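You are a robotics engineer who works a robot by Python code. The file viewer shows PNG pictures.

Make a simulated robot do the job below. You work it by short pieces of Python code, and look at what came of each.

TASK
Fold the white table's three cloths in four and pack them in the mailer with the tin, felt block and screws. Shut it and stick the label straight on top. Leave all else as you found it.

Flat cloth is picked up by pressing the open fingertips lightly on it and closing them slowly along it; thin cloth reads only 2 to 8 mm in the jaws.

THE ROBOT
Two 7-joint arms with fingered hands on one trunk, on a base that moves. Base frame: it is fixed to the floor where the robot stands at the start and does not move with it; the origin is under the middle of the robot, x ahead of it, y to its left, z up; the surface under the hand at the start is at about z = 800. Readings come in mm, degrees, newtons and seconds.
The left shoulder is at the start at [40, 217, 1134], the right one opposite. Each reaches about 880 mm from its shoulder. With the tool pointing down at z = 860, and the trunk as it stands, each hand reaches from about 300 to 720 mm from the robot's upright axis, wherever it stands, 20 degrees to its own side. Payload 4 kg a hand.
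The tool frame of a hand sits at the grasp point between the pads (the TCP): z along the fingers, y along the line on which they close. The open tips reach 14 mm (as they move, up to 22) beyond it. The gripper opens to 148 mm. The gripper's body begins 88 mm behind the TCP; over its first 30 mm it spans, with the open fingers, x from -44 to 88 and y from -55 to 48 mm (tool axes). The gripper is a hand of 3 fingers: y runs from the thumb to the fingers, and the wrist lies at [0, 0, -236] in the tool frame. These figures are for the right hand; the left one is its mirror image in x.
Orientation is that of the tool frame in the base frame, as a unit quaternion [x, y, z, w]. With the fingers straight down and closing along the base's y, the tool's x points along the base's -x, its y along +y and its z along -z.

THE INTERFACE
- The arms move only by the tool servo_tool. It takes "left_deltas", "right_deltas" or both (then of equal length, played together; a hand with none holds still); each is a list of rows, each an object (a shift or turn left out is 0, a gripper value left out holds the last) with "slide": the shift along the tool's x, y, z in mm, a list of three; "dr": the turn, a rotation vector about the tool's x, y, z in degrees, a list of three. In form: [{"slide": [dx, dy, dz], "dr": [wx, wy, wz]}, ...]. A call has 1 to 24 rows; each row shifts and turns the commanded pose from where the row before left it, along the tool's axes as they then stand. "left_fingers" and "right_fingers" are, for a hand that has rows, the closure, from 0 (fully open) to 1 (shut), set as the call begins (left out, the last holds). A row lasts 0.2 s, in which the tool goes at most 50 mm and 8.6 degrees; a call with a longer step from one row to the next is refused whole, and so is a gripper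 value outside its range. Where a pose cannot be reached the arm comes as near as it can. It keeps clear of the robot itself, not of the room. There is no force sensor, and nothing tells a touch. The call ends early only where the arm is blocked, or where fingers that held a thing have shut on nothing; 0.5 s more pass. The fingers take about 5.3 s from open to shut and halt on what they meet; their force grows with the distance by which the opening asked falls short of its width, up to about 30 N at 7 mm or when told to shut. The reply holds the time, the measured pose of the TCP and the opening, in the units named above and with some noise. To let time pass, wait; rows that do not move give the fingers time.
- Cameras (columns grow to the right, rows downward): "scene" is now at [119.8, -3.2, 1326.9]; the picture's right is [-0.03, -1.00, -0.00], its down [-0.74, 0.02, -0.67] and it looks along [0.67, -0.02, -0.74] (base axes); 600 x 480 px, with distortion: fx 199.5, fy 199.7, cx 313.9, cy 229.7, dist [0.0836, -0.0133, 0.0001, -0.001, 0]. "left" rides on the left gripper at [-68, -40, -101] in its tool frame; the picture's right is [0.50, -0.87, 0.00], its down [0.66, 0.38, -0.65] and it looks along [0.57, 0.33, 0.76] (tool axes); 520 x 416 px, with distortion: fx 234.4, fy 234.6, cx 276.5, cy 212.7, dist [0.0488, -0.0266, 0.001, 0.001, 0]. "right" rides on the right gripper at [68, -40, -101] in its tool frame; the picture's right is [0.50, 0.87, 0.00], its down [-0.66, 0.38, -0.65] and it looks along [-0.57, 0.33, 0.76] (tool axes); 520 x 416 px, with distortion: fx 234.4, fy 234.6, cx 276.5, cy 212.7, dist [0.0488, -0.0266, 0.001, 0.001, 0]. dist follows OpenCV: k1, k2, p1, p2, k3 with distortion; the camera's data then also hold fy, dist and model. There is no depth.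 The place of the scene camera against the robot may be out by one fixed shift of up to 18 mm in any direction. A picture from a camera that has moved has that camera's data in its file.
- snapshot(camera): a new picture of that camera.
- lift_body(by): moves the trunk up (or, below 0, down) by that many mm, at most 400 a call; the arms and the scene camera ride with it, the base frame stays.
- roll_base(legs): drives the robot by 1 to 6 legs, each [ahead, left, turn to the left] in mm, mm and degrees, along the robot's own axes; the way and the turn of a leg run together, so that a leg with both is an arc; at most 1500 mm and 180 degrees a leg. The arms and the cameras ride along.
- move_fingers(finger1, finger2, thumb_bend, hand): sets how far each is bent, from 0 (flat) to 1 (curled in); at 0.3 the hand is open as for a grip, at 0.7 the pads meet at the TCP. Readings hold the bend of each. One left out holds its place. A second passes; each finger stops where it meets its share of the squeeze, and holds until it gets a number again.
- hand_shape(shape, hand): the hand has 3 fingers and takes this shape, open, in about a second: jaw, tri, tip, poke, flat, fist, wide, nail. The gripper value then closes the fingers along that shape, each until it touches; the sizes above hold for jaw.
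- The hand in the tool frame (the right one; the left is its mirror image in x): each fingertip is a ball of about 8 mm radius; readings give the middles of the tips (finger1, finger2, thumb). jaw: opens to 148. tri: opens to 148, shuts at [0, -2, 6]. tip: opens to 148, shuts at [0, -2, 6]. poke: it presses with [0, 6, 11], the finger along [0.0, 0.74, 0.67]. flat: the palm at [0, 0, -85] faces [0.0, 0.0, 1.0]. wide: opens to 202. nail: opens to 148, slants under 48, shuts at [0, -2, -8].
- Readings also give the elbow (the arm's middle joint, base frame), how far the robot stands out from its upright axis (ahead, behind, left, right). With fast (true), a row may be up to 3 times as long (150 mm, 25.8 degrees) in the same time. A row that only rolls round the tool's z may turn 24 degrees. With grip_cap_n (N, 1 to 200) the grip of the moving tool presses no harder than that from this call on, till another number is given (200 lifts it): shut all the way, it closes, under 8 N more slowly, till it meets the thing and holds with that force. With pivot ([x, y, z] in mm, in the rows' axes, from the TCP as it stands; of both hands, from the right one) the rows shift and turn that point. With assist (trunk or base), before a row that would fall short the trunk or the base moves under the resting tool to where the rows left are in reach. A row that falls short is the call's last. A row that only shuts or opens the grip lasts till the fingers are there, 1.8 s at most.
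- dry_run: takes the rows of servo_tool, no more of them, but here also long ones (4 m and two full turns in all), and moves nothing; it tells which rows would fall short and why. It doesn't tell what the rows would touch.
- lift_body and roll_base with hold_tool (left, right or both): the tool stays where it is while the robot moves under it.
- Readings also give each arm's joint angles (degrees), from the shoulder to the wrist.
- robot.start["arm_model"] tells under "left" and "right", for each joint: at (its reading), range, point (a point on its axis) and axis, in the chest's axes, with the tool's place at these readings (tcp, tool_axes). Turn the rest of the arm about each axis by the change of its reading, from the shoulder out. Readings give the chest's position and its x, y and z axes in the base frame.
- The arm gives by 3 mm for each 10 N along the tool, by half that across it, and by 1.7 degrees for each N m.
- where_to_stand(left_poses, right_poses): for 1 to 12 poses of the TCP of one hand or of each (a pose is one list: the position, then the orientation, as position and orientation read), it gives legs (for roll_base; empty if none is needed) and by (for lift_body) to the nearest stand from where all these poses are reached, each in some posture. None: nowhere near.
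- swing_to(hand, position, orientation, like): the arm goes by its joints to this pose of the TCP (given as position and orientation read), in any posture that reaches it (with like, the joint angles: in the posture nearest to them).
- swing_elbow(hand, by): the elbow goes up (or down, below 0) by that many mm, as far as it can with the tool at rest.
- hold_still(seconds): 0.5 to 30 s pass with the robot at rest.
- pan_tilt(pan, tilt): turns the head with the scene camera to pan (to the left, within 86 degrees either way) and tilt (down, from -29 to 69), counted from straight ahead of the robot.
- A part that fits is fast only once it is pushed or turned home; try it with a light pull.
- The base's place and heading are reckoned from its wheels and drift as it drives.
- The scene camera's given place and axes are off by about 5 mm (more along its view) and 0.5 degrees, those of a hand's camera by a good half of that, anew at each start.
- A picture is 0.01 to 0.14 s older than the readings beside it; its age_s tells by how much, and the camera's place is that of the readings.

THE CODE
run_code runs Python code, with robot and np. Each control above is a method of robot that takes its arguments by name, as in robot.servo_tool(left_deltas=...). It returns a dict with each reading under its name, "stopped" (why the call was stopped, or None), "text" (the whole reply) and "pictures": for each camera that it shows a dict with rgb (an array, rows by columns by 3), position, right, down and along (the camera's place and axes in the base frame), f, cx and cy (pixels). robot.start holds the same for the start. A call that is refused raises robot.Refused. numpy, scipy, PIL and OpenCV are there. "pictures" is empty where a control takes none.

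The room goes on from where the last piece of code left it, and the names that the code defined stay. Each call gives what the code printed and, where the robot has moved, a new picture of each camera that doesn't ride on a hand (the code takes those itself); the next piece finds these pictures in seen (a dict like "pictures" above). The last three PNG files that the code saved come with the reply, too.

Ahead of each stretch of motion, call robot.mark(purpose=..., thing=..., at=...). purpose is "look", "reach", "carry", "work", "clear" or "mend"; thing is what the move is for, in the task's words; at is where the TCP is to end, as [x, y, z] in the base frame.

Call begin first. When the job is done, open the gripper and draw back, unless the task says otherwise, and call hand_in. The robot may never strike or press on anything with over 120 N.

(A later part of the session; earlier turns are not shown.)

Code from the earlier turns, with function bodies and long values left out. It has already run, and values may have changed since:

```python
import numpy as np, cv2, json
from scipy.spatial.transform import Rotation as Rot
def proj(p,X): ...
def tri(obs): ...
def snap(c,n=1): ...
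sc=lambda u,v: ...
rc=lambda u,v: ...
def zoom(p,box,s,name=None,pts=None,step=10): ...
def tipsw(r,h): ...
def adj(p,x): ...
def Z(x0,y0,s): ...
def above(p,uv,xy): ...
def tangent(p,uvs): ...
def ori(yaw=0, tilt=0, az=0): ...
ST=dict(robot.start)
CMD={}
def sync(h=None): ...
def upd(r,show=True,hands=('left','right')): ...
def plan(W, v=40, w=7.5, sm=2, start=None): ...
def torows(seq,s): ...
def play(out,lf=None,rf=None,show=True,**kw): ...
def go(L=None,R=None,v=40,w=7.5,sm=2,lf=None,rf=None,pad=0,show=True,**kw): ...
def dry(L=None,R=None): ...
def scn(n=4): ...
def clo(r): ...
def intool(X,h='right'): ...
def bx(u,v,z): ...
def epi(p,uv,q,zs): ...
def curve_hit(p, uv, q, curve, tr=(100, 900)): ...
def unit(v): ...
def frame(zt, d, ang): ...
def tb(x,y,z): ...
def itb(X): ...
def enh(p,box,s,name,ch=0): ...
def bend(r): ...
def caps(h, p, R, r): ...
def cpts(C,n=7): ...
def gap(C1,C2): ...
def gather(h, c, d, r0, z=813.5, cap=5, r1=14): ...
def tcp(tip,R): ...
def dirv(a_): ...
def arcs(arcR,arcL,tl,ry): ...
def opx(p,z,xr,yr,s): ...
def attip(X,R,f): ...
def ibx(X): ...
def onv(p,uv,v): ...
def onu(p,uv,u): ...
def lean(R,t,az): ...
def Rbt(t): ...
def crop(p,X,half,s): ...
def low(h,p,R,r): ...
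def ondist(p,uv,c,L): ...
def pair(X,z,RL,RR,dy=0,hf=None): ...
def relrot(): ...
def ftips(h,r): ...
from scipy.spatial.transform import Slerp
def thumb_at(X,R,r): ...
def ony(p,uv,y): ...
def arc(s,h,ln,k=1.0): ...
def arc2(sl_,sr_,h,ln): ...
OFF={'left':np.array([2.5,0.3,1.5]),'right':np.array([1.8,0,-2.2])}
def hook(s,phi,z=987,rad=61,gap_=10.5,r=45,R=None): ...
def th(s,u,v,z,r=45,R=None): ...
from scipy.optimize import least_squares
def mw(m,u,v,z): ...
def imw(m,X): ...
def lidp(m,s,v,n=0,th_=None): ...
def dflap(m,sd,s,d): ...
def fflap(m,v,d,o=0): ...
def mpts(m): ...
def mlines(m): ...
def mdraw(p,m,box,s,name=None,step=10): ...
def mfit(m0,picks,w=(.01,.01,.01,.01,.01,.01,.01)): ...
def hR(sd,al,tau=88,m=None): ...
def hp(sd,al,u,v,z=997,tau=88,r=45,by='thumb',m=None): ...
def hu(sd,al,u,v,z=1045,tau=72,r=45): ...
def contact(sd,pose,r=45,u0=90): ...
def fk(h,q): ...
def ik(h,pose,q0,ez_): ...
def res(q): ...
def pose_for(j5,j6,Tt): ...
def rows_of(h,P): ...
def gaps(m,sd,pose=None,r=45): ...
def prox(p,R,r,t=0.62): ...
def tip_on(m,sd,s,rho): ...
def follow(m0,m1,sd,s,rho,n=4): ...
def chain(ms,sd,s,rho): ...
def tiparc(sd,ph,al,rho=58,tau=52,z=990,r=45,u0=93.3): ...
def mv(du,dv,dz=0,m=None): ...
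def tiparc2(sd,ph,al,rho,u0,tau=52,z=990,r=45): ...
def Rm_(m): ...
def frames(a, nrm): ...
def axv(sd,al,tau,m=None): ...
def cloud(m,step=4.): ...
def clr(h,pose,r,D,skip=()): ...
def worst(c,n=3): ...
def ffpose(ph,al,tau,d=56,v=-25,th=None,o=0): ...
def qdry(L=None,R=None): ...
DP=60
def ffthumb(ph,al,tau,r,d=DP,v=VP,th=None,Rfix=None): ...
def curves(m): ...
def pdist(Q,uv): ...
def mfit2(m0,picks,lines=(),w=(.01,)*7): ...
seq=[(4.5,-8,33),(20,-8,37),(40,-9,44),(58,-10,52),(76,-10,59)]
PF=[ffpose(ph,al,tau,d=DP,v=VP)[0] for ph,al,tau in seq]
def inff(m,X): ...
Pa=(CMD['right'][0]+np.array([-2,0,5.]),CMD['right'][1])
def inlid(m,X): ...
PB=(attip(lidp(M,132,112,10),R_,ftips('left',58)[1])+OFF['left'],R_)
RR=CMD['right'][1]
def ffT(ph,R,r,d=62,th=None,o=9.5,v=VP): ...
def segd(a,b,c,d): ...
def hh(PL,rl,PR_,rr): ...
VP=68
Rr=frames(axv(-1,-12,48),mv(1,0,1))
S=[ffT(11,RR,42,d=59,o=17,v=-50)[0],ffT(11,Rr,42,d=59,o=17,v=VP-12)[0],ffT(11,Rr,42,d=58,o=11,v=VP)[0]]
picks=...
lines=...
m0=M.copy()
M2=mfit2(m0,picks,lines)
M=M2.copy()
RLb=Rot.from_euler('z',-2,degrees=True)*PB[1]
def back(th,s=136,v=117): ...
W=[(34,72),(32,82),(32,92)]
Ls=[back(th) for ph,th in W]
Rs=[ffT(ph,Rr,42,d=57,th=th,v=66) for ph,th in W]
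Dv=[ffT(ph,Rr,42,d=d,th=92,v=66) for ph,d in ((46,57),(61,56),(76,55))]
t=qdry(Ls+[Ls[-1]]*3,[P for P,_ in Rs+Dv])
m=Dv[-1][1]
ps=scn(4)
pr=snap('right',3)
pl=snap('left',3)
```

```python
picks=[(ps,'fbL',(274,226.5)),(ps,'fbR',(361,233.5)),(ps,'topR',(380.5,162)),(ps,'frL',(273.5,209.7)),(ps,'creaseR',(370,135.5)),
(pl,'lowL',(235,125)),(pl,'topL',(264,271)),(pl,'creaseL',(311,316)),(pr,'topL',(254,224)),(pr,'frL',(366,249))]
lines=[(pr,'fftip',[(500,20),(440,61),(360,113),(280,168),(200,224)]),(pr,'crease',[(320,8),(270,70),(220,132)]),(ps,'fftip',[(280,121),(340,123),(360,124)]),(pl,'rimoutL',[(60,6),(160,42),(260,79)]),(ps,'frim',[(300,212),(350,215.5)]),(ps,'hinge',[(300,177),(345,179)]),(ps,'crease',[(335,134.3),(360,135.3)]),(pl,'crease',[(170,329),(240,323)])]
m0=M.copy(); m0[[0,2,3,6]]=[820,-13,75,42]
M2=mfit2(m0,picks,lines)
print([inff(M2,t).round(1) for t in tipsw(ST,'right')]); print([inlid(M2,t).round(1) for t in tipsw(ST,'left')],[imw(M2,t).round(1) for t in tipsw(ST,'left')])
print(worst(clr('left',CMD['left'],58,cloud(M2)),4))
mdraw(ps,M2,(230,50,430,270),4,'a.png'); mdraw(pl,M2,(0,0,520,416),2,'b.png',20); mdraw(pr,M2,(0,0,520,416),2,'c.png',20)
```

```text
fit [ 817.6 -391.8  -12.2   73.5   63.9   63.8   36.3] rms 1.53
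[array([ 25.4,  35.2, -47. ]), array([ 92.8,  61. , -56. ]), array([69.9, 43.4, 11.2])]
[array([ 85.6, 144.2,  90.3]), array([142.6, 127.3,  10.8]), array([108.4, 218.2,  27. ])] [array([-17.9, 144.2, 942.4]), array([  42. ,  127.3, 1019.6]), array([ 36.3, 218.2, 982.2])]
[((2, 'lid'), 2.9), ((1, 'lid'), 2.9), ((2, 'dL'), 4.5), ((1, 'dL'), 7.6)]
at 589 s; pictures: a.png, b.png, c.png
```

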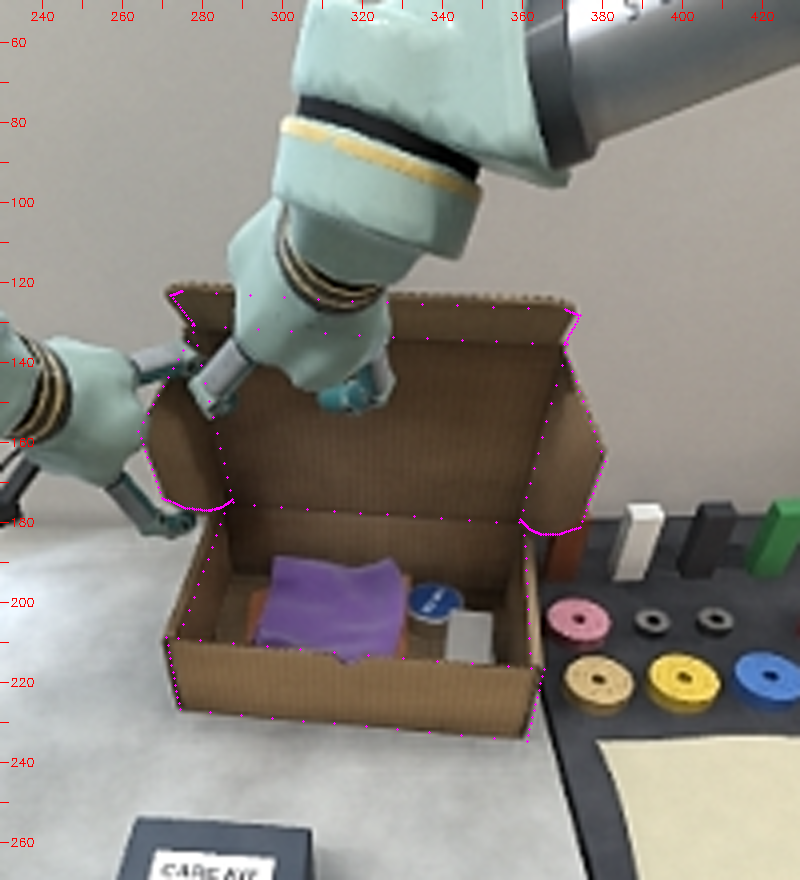

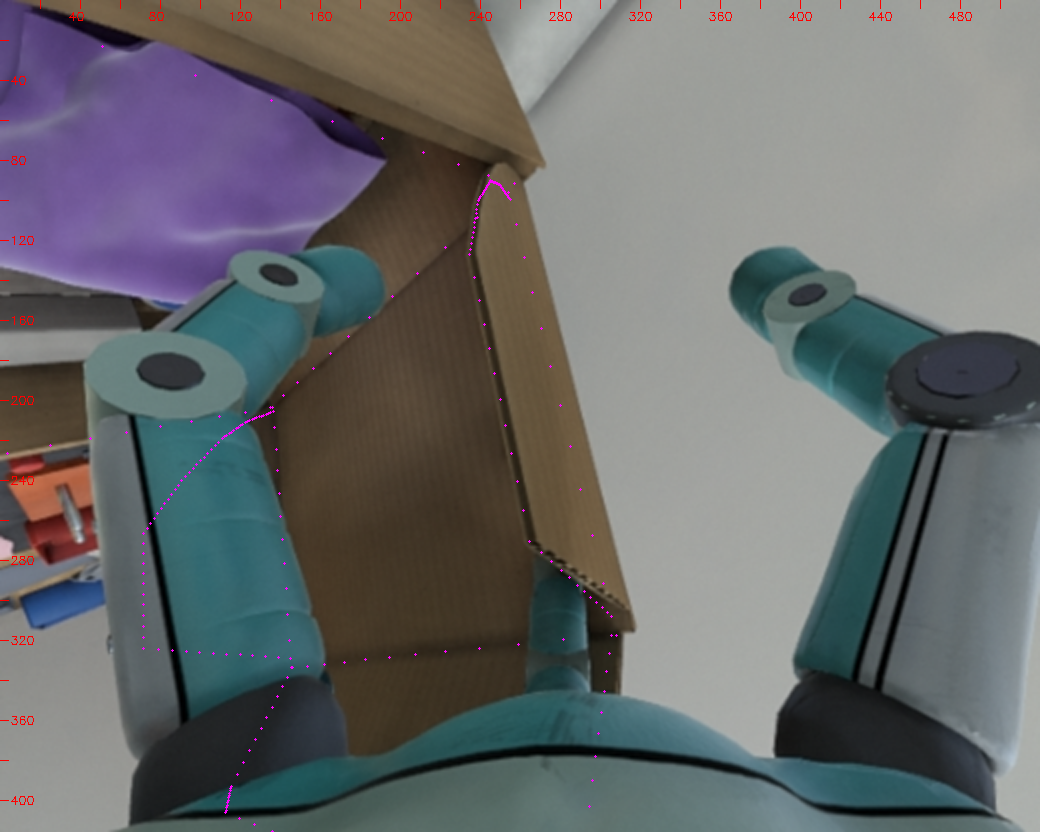

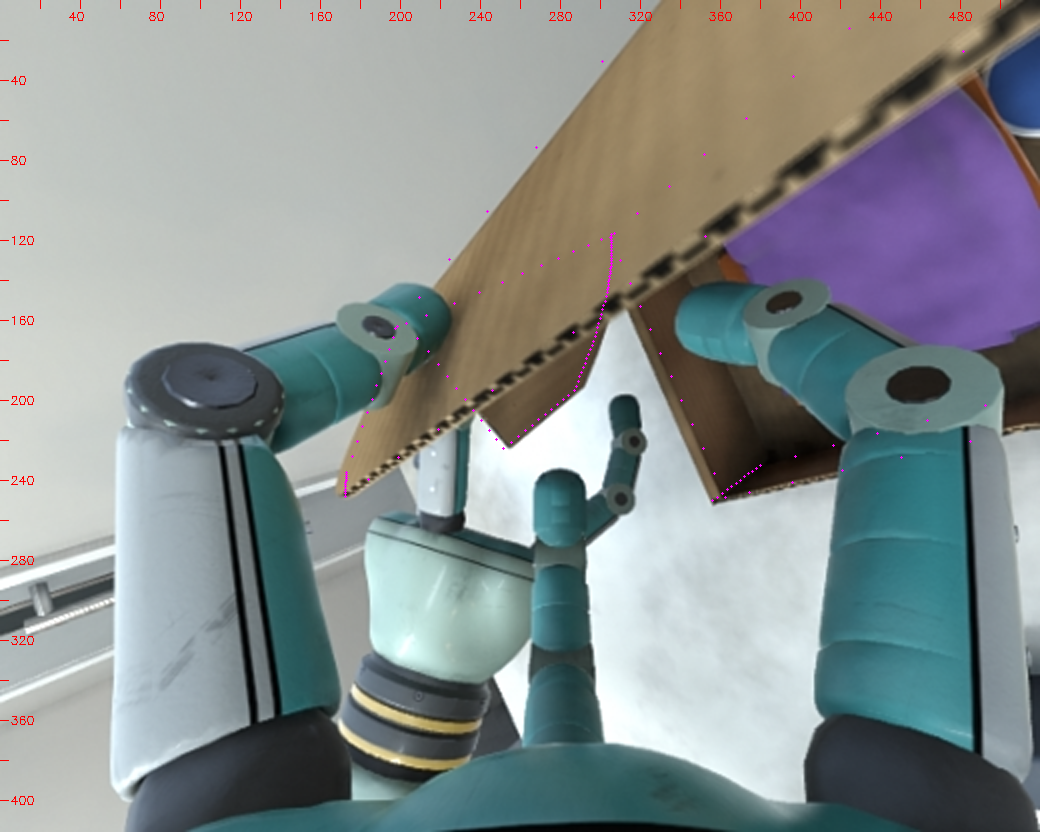

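```python
M=M2.copy()
def Rleft(m,al=-30,tau=22): return frames(axv(1,al,tau,m),mv(1,0,0,m))
RW=Rleft(M)
PW=(attip(mw(M,-97,85,874),RW,[0,-3,6])+OFF['left'],RW)
sl=Slerp([0,1],Rot.concatenate([CMD['left'][1],RW])); p0=CMD['left'][0]
Lw=[(p0+mv(-35,-2,-3),sl(0.03)),(p0+mv(-85,-20,-12),sl(0.35)),(PW[0]+mv(-12,8,48),sl(0.9)),(PW[0]+mv(-4,2,24),RW)]
Rq=frames(axv(-1,-14,42),mv(1,0,1))
Rw=[ffT(24,Rr,42,d=46,th=78,v=68,o=11)[0],ffT(21,Rr,42,d=56,th=85,v=62,o=16)[0],ffT(21,Rq,42,d=92,th=85,v=40,o=20)[0],ffT(21,Rq,42,d=135,th=85,v=0,o=14)[0]]
for th in (78,88):
    m=M.copy(); m[3]=th; m[6]=22; m[4]=m[5]=62; D=cloud(m)
    for PL_,P,rl in zip(Lw+[PW],Rw+[Rw[-1]],(54,42,28,24,24)):
        print(th,worst(clr('left',PL_,rl,D),1),worst(clr('right',P,42,D),1),hh(PL_,rl,P,42))
print(qdry(Lw,Rw)); print(ik('left',PW,ST['left_joint angles'],1120))
```

```text
78 [((2, 'dL'), 28.8)] [((8, 'ff'), -0.4)] (21.1, 0, 4)
78 [((7, 'dL'), 33.8)] [((2, 'ff'), -3.0)] (76.5, 0, 3)
78 [((5, 'walls'), 30.4)] [((2, 'ff'), -1.9)] (98.2, 11, 3)
78 [((5, 'walls'), 9.3)] [((2, 'ff'), 24.6)] (91.6, 11, 3)
78 [((5, 'walls'), 4.3)] [((2, 'ff'), 24.6)] (97.8, 11, 3)
88 [((8, 'dL'), 34.8)] [((7, 'ff'), 10.6)] (21.1, 0, 4)
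88 [((5, 'walls'), 49.2)] [((8, 'ff'), -5.0)] (76.5, 0, 3)
88 [((5, 'walls'), 30.4)] [((8, 'ff'), 13.0)] (98.2, 11, 3)
88 [((5, 'walls'), 9.3)] [((8, 'ff'), 54.4)] (91.6, 11, 3)
88 [((5, 'walls'), 4.3)] [((8, 'ff'), 54.4)] (97.8, 11, 3)
every row is in reach
(array([  87.3,   28.8,  -93.2,   95.9, -126.4,   78.9,   40.7]), np.float64(6.821210263296962e-13), array([ 553.2,   24.6, 1120. ]))
at 589 s; pictures: scene
```

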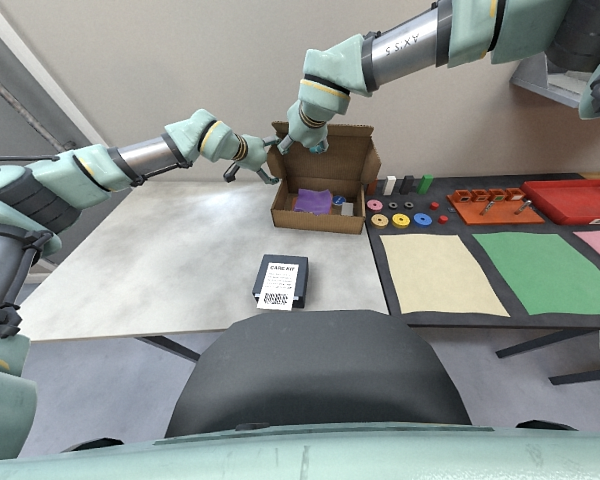

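```python
Mf=M.copy(); Mf[:4]=[768,-366,-3,85]; Mf[6]=21
Rq2=frames(axv(-1,-10,38,Mf),mv(1,0,1,0 if False else Mf)) if False else frames(axv(-1,-10,38,Mf),mv(1,0,1,Mf))
PH=(attip(fflap(Mf,-15,122,0),Rq2,[0,-2,6])+np.array([0,-2.5,0]),Rq2)
Rw[3]=PH; Rw[2]=ffT(21,Rq,42,d=100,th=84,v=45,o=20)[0]
m=M.copy(); m[3]=80; m[6]=22
print(PH[0],worst(clr('right',PH,36,cloud(m)),1),worst(clr('right',PH,36,cloud(Mf)),1))
t=qdry(Lw,Rw); print(t)
if 'fall short' not in t:
    robot.mark(purpose='reach',thing='mailer front wall',at=list(map(float,PW[0])))
    go(L=Lw,R=Rw,v=14,w=6,sm=1,lf=clo(26))
ps=scn(4); pr=snap('right',3); pl=snap('left',3)
m=M.copy(); m[3]=85; m[6]=22
mdraw(ps,m,(230,50,430,270),4,'a.png'); mdraw(pl,m,(0,0,520,416),2,'b.png',20); mdraw(pr,m,(0,0,520,416),2,'c.png',20)
```

```text
[ 785.1 -385.1 1186.4] [((2, 'ff'), 58.0)] [((2, 'ff'), 35.7)]
every row is in reach
t=594.2 left p=[736.0, -283.3, 903.8] err=[ 0.8 -0.1 -0.3] ang=0.2 w=35.0 bend=[0.6, 0.6, 0.61] q=[98.6, 29.0, -104.9, 98.9, -116.5, 70.0, 47.2] el=[550.0, 25.0, 1179.0]
t=594.2 right p=[784.5, -382.7, 1186.5] err=[-0.6  2.4  0.1] ang=0.2 w=68.2 bend=[0.52, 0.52, 0.51] q=[134.4, 12.9, -117.1, 82.2, -95.6, 70.6, 43.3] el=[449.0, -610.0, 1380.0]
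at 594 s; pictures: scene, a.png, b.png, c.png
```

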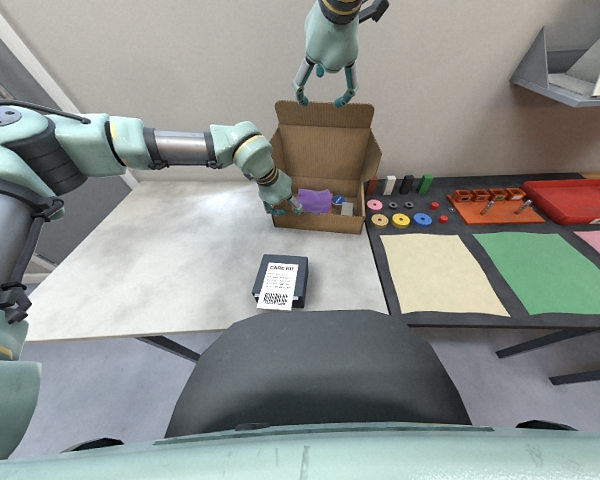

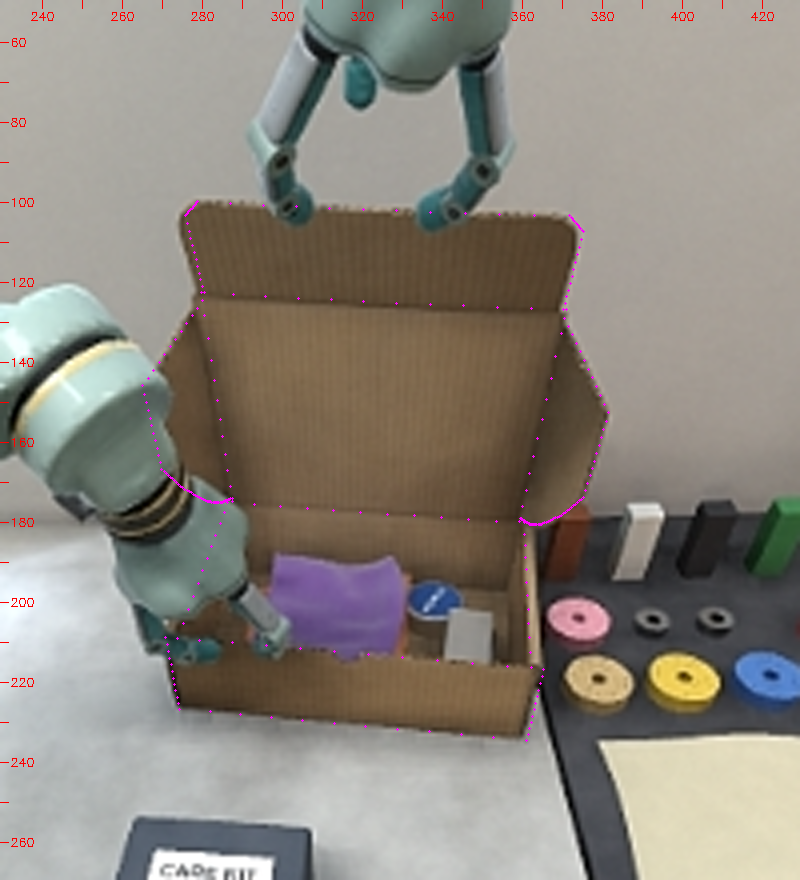

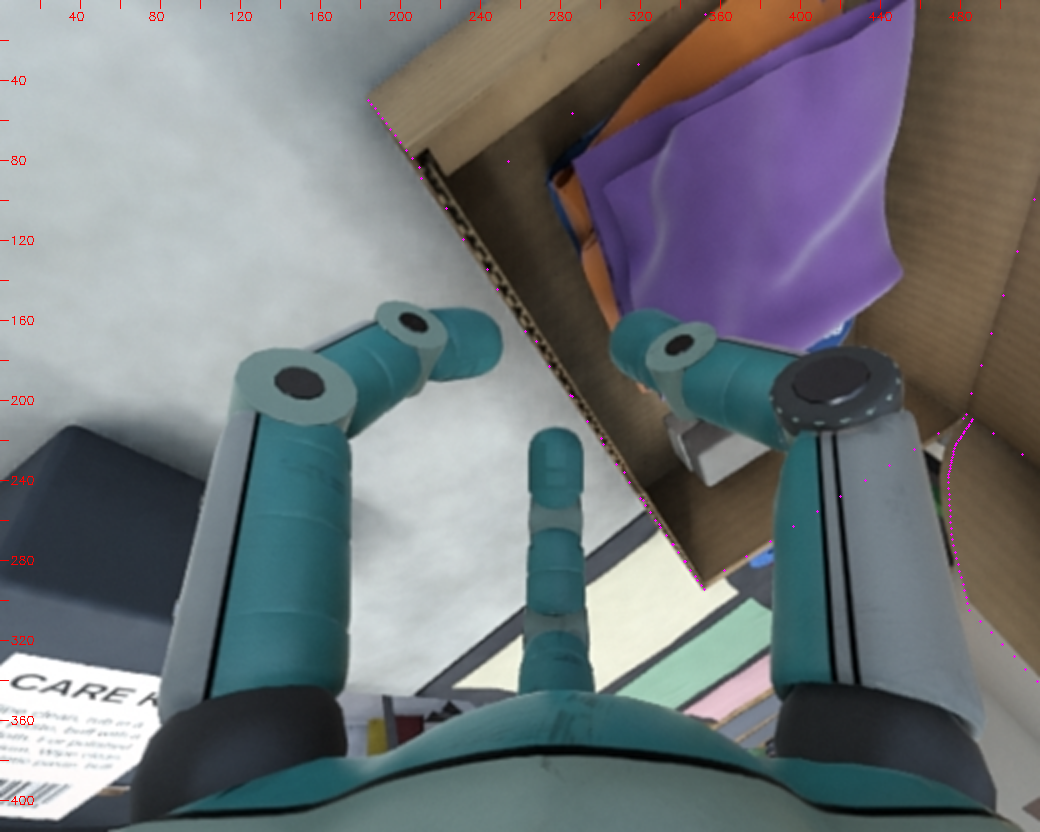

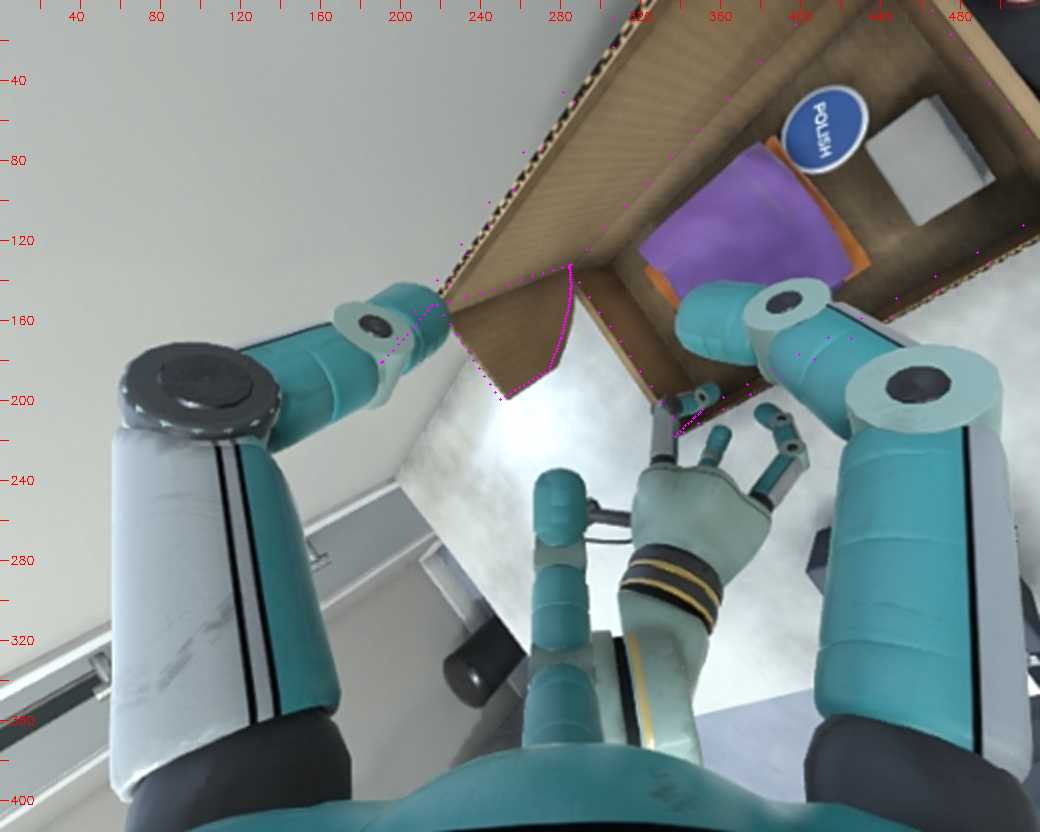

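```python
go(L=[PW],v=9,lf=clo(20))
go(L=[PW],lf=1.0,grip_cap_n=8,pad=3)
print(ST['left_fingertips'])
PW2=(PW[0]+np.array([-65,16,0.3]),Rot.from_euler('z',9,degrees=True)*RW)
t=qdry([PW2]); print(t)
if 'fall short' not in t and 1<ST['left_grip_width']<9:
    robot.mark(purpose='mend',thing='mailer',at=list(map(float,PW2[0])))
    go(L=[PW2],v=9)
ps=scn(4); pr=snap('right',3); pl=snap('left',3)
Mf[6]=23
mdraw(ps,Mf,(230,50,430,270),4,'a.png'); mdraw(pl,Mf,(0,0,520,416),2,'b.png',20); mdraw(pr,Mf,(0,0,520,416),2,'c.png',20)
```

```text
t=595.6 left p=[738.8, -286.3, 879.6] err=[ 0.1 -0.3 -0.5] ang=0.3 w=24.1 bend=[0.64, 0.64, 0.64] q=[95.8, 28.2, -105.4, 97.7, -118.4, 68.1, 48.1] el=[554.0, 20.0, 1163.0]
t=598.1 left p=[738.9, -286.4, 879.4] err=[ 0.2 -0.4 -0.7] ang=0.2 w=3.5 bend=[0.7, 0.7, 0.68] q=[95.8, 28.0, -105.4, 97.3, -117.9, 68.3, 47.6] el=[554.0, 19.0, 1163.0]
[[-4.6, 4.7, 5.9], [5.6, 4.7, 5.1], [-0.8, -11.7, 5.9]]
every row is in reach
t=600.5 left p=[673.8, -270.4, 879.6] err=[ 0.1 -0.4 -0.8] ang=0.5 w=3.1 bend=[0.71, 0.7, 0.68] q=[96.8, 32.3, -106.1, 114.9, -130.0, 74.8, 69.3] el=[543.0, 45.0, 1167.0]
at 600 s; pictures: scene, a.png, b.png, c.png
```

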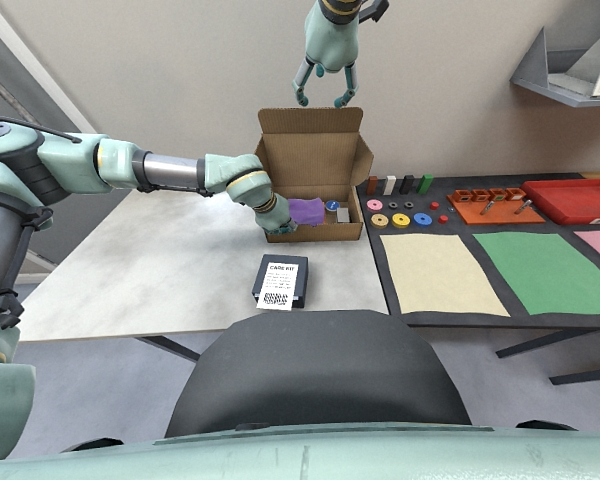

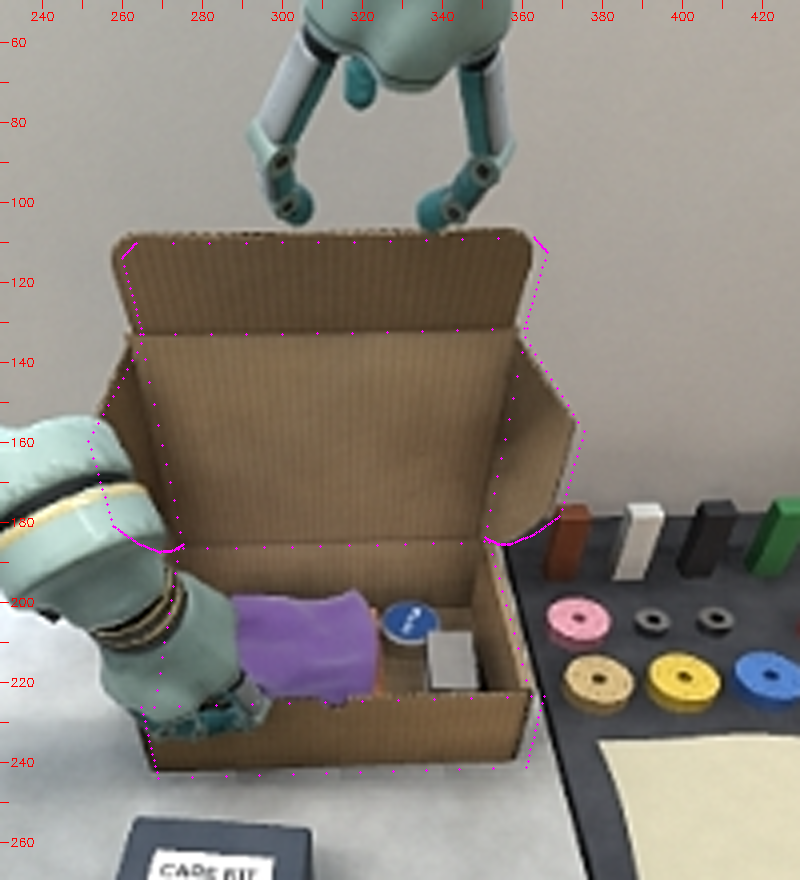

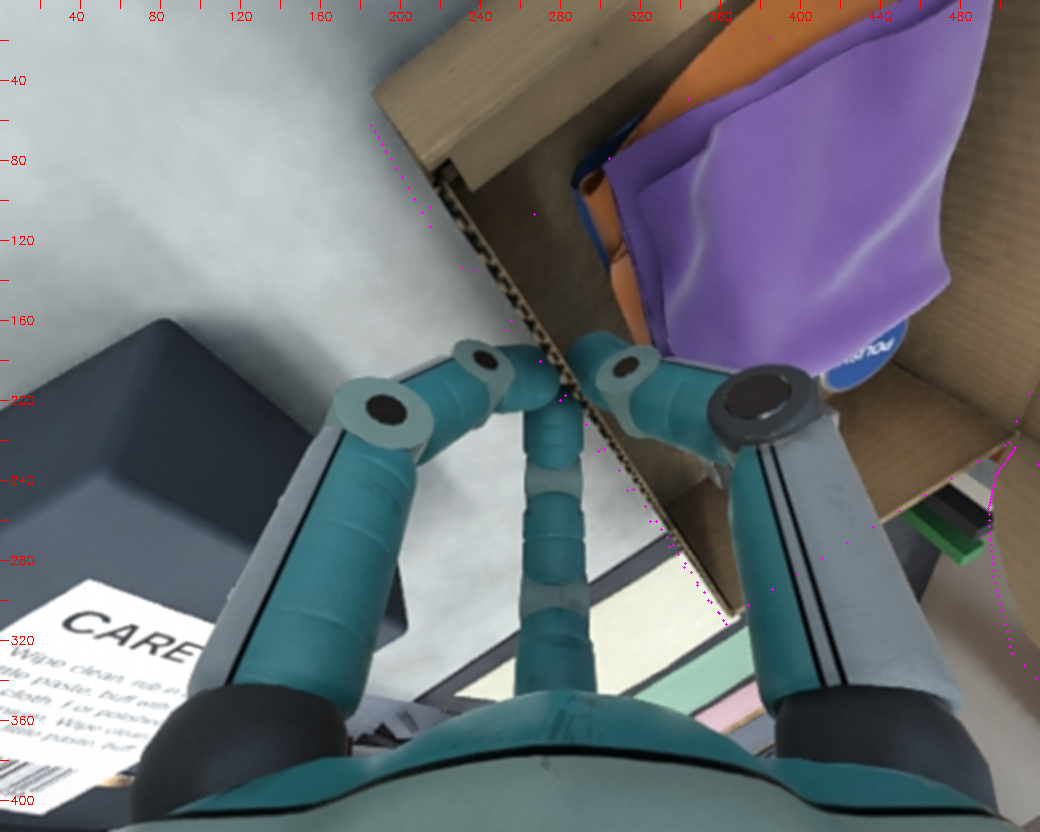

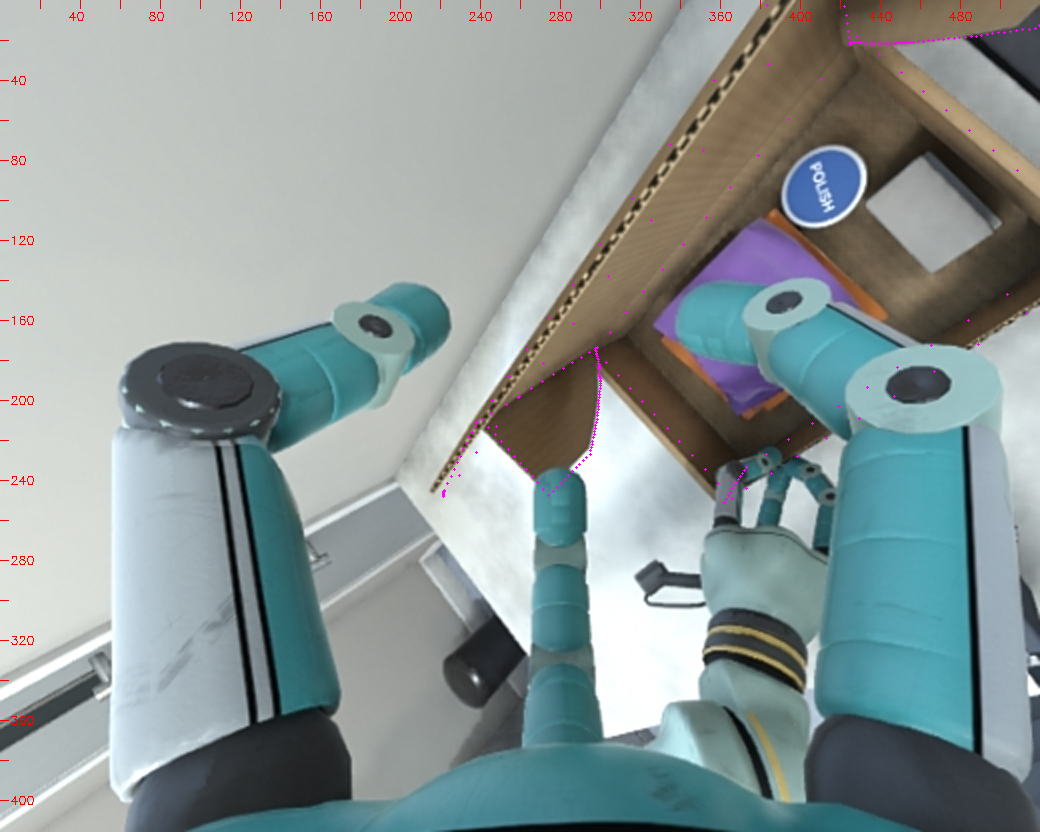

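```python
picks=[(ps,'fbL',(268,242)),(ps,'fbR',(358.5,239.5)),(ps,'topR',(373.5,156)),(ps,'creaseL',(262.5,133.5)),(ps,'creaseR',(358.5,132)),(pr,'topL',(271,244)),(pr,'creaseL',(243,212)),(pl,'frR',(368,306))]
lines=[(pr,'fftip',[(390,9),(350,63),(300,133),(250,198),(225,233)]),(pl,'frim',[(230,108),(260,152),(330,256)]),(pl,'rimoutL',[(200,37),(230,15)]),(ps,'fftip',[(280,108.3),(320,107.7),(350,107.2)]),(ps,'frim',[(330,222.7),(350,222.3)]),(ps,'hinge',[(300,185.5),(340,184.8)])]
M=mfit2(Mf,picks,lines); M[4]=M[5]=62
VP=-15; DP=61
def ffp(ph,th,al,tau,d=DP,v=VP):
    m=M.copy(); m[6]=ph; m[3]=th
    nrm=fflap(m,v,d,1)-fflap(m,v,d,0); R=frames(axv(-1,al,tau),nrm)
    return (attip(fflap(m,v,d),R,[0,-4,6])+np.array([0.5,-2.5,-0.5]),R),m
P0,m=ffp(M[6],M[3],-10,42); Pa=ffp(M[6],M[3],-10,40,d=92)[0]
seq=[(34,89,-10,44),(48,93,-10,48),(63,94,-11,54),(78,94,-12,61)]
PF=[ffp(*s_) for s_ in seq]
for P,m in [(P0,m)]+PF: print(m[[3,6]],worst(clr('right',P,11,cloud(m),skip=[(2,'ff'),(5,'ff'),(8,'ff')]),2),hh(CMD['left'],10,P,11))
t=qdry(R=[Pa,P0]+[P for P,_ in PF]); print(t)
if 'fall short' not in t:
    robot.mark(purpose='reach',thing='mailer front flap',at=list(map(float,P0[0])))
    go(R=[Pa,P0],v=9,rf=clo(24))
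    go(R=[P0],rf=1.0,grip_cap_n=10,pad=3)
print(ST['right_fingertips'],[inff(M,t).round(1) for t in tipsw(ST,'right')])
ps=scn(4); pr=snap('right',3)
mdraw(ps,M,(230,50,430,270),4,'a.png'); mdraw(pr,M,(0,0,520,416),2,'c.png',20)
```

```text
Traceback (most recent call last):
  File "code253", line 3, in <module>
    M=mfit2(Mf,picks,lines); M[4]=M[5]=62
  File "code234", line 22, in mfit2
    s=least_squares(res,np.array(m0,float),loss='soft_l1'); print('fit',s.x.round(1),'rms',np.sqrt(np.mean(s.fun[:-7]**2)).round(2)); return s.x
  File "code234", line 20, in res
    U=proj(p,Q[ok]); o.append([0.6*pdist(U,np.array(uv,float)) for uv in uvs])
  File "code2", line 22, in proj
    return uv.reshape(-1,2)
           ^^^^^^^^^^
AttributeError: 'NoneType' object has no attribute 'reshape'
at 600 s; pictures: none, as the robot has not moved
```

```python
def mfit2(m0,picks,lines=(),w=(.01,)*7):
    def res(m):
        D=mpts(m); C=curves(m); o=[np.ravel(proj(p,D[k][None]))-np.array(uv) for p,k,uv in picks]
        for p,k,uvs in lines:
            Q=C[k]; ok=(Q-np.array(p['position']))@np.array(p['along'])>0.5*np.linalg.norm(Q-np.array(p['position']),axis=1)
            if ok.sum()<2: o.append([0.]*len(uvs)); continue
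            U=proj(p,Q[ok]); o.append([0.6*pdist(U,np.array(uv,float)) for uv in uvs])
        return np.concatenate(o+[(m-m0)*np.array(w)])
    s=least_squares(res,np.array(m0,float),loss='soft_l1',x_scale=[1,1,.5,.5,1,1,1]); print('fit',s.x.round(1),'rms',np.sqrt(np.mean(s.fun[:-7]**2)).round(2)); return s.x
m0=Mf.copy(); m0[:2]=[772,-359]
M2=mfit2(m0,picks,lines)
mdraw(ps,M2,(230,50,430,270),4,'a.png'); mdraw(pl,M2,(0,0,520,416),2,'b.png',20); mdraw(pr,M2,(0,0,520,416),2,'c.png',20)
print([imw(M2,t).round(1) for t in tipsw(ST,'left')])
```

```text
fit [ 772.9 -351.3   -4.2   84.8   71.7   54.8   20.8] rms 2.84
[array([-107.3,   76.5,  871.7]), array([-107.4,   66.7,  874.5]), array([-91.7,  74.1, 877.6])]
at 600 s; pictures: a.png, b.png, c.png
```

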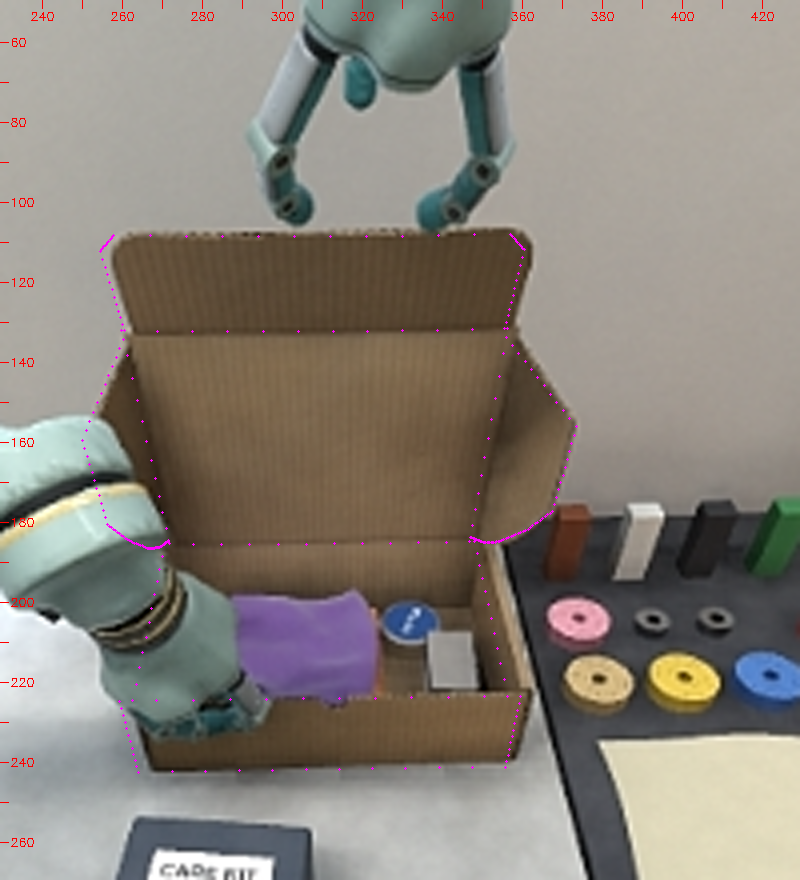

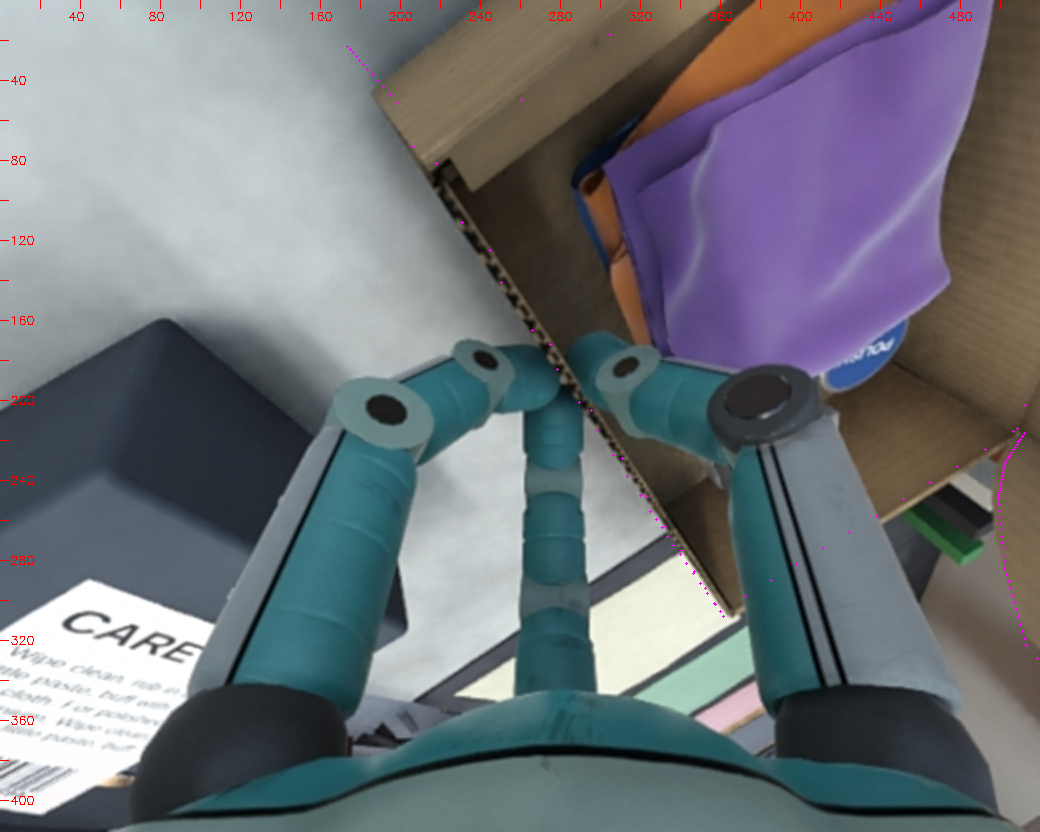

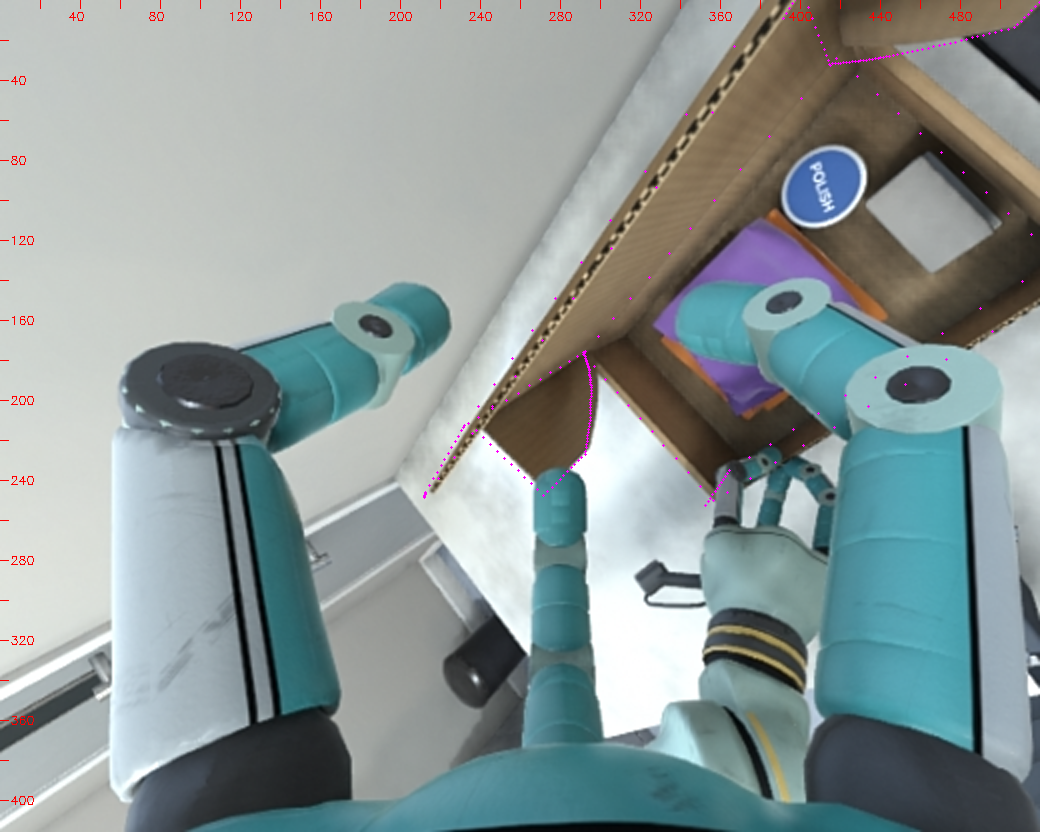

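```python
lines=[l for l in lines if l[1]!='rimoutL']
M=mfit2(m0,picks,lines); M[4]=M[5]=61
VP=-15; DP=61
def ffp(ph,th,al,tau,d=DP,v=VP):
    m=M.copy(); m[6]=ph; m[3]=th
    nrm=fflap(m,v,d,1)-fflap(m,v,d,0); R=frames(axv(-1,al,tau),nrm)
    return (attip(fflap(m,v,d),R,[0,-4,6])+np.array([0.5,-2.5,-0.5]),R),m
P0,m=ffp(M[6],M[3],-10,42); Pa=ffp(M[6],M[3],-10,40,d=92)[0]
seq=[(34,89,-10,44),(48,93,-10,48),(63,94,-11,54),(78,94,-12,61)]
PF=[ffp(*s_) for s_ in seq]
for P,m in [(P0,m)]+PF: print(m[[3,6]],worst(clr('right',P,11,cloud(m),skip=[(2,'ff'),(5,'ff'),(8,'ff')]),2),hh(CMD['left'],10,P,11))
t=qdry(R=[Pa,P0]+[P for P,_ in PF]); print(t)
if 'fall short' not in t and abs(M[1]+359)<4:
    robot.mark(purpose='reach',thing='mailer front flap',at=list(map(float,P0[0])))
    go(R=[Pa,P0],v=9,rf=clo(24))
    go(R=[P0],rf=1.0,grip_cap_n=10,pad=3)
print(ST['right_fingertips'],[inff(M,t).round(1) for t in tipsw(ST,'right')])
ps=scn(4); pr=snap('right',3)
mdraw(ps,M,(230,50,430,270),4,'a.png'); mdraw(pr,M,(0,0,520,416),2,'c.png',20)
```

```text
fit [ 774.2 -359.    -3.2   83.7   64.2   60.6   19.1] rms 1.77
[83.7 19.1] [((7, 'ff'), 9.5), ((1, 'ff'), 10.7)] (133.2, 11, 9)
[89. 34.] [((1, 'ff'), 8.9), ((4, 'ff'), 9.1)] (133.5, 11, 9)
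[93. 48.] [((1, 'ff'), 7.2), ((4, 'ff'), 7.7)] (127.2, 11, 9)
[94. 63.] [((1, 'ff'), 4.5), ((4, 'ff'), 6.1)] (107.6, 11, 11)
[94. 78.] [((1, 'ff'), 1.7), ((4, 'ff'), 4.9)] (89.7, 11, 11)
every row is in reach
t=602.8 right p=[812.6, -376.3, 1129.2] err=[-0.4  2.9 -0.1] ang=0.3 w=31.8 bend=[0.62, 0.61, 0.61] q=[129.2, 11.9, -120.6, 85.7, -104.5, 61.2, 58.5] el=[473.0, -606.0, 1355.0]
t=605.6 right p=[812.4, -376.6, 1129.2] err=[-0.6  2.6 -0.1] ang=0.3 w=1.8 bend=[0.7, 0.7, 0.69] q=[129.1, 11.9, -120.6, 85.6, -104.2, 61.3, 58.2] el=[473.0, -606.0, 1355.0]
[[6.1, 5.0, 4.3], [-6.0, 5.2, 6.6], [0.6, -11.2, 6.2]] [array([-20.9,  59. ,  -9.5]), array([-8.6, 58.1, -9.1]), array([-15.7,  62.2,   6.6])]
at 606 s; pictures: scene, a.png, c.png
```

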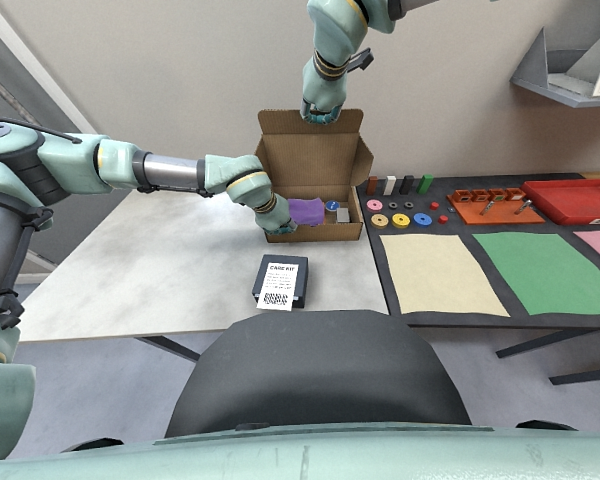

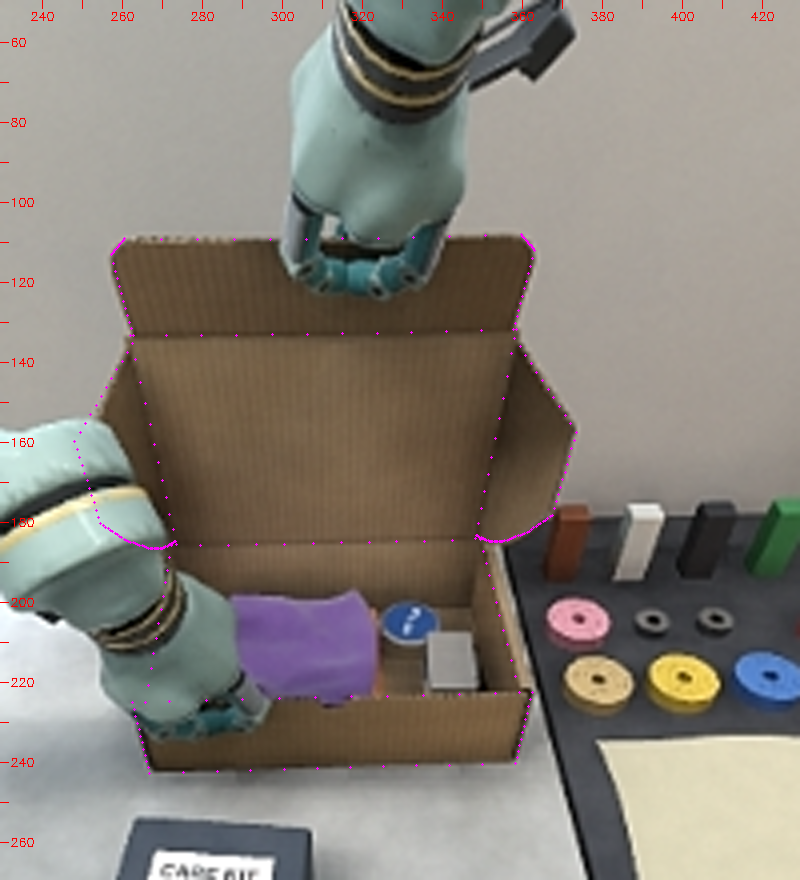

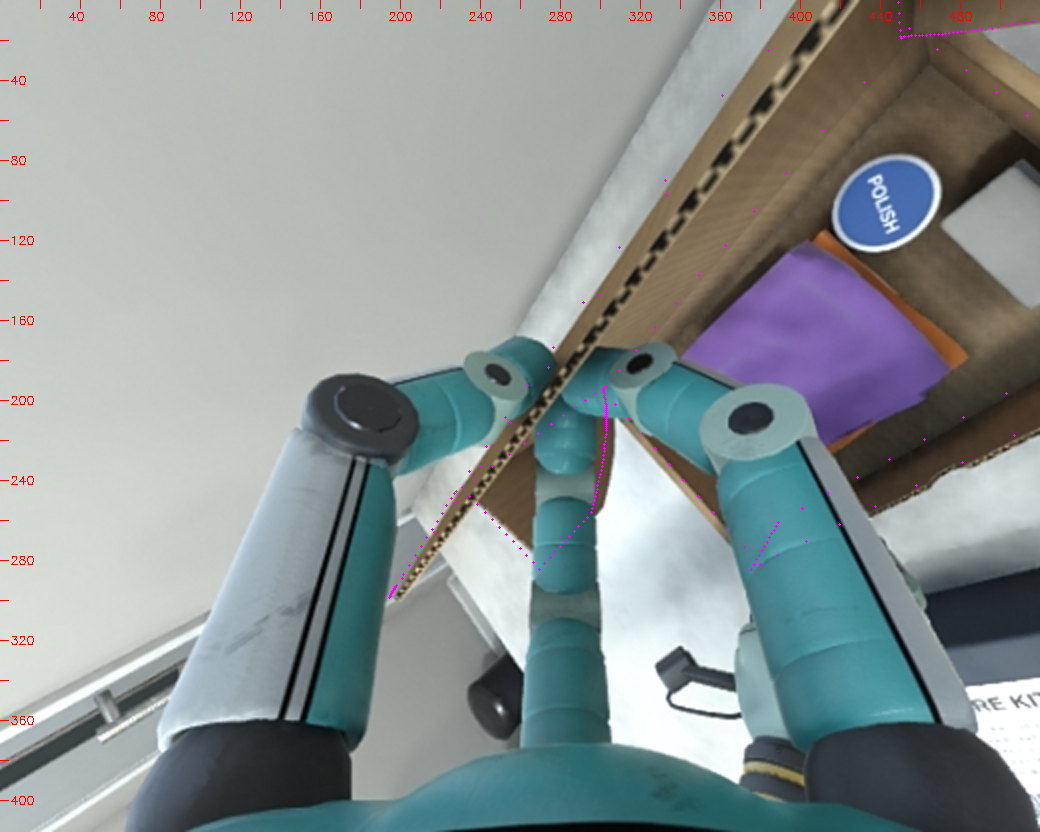

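```python
seq=[(31,88,-10,48),(43,92,-10,54),(56,94,-11,60),(70,95,-12,65),(84,95,-12,69)]
PF=[ffp(*s_) for s_ in seq]
for P,m in PF: print(m[[3,6]],worst(clr('right',P,11,cloud(m),skip=[(2,'ff'),(5,'ff'),(8,'ff')]),2),hh(CMD['left'],10,P,11),ik('right',P,ST['right_joint angles'],1320)[0].round(0))
t=qdry(R=[P for P,_ in PF]); print(t)
if 'fall short' not in t:
    robot.mark(purpose='work',thing='mailer front flap',at=list(map(float,PF[-1][0][0])))
    go(R=[P for P,_ in PF[:3]],v=4,w=2.2,sm=1)
m=PF[2][1]
print(ST['right_fingertips'],[inff(m,t).round(1) for t in tipsw(ST,'right')])
ps=scn(4); pr=snap('right',3)
mdraw(ps,m,(230,50,430,270),4,'a.png'); mdraw(pr,m,(0,0,520,416),2,'c.png',20)
```

```text
[88. 31.] [((7, 'ff'), 10.1), ((1, 'ff'), 10.2)] (126.9, 11, 9) [ 122.   16. -113.   90. -123.   66.   64.]
[92. 43.] [((4, 'ff'), 9.5), ((1, 'ff'), 9.5)] (115.0, 11, 11) [ 123.   16. -116.   94. -132.   62.   74.]
[94. 56.] [((1, 'ff'), 8.1), ((4, 'ff'), 8.4)] (99.7, 11, 11) [ 123.   16. -121.  100. -145.   60.   87.]
[95. 70.] [((1, 'ff'), 5.8), ((4, 'ff'), 6.8)] (88.3, 11, 11) [ 123.   16. -126.  105. -157.   60.   97.]
[95. 84.] [((1, 'ff'), 2.6), ((4, 'ff'), 5.2)] (78.2, 11, 11) [ 124.   14. -131.  108. -168.   64.  105.]
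every row is in reach
t=608.0 right p=[822.6, -377.4, 1115.5] err=[-2.   2.8  5.3] ang=0.3 w=2.4 bend=[0.71, 0.71, 0.69] q=[126.7, 14.9, -124.3, 100.9, -143.3, 57.4, 91.0] el=[479.0, -627.0, 1339.0]
[[5.5, 3.3, 5.2], [-6.0, 2.6, 4.9], [0.0, -11.7, 6.5]] [array([-20.2,  64.1,  -4.4]), array([-8.9, 66.4, -3.8]), array([-14.9,  65.7,  10.6])]
at 608 s; pictures: scene, a.png, c.png
```

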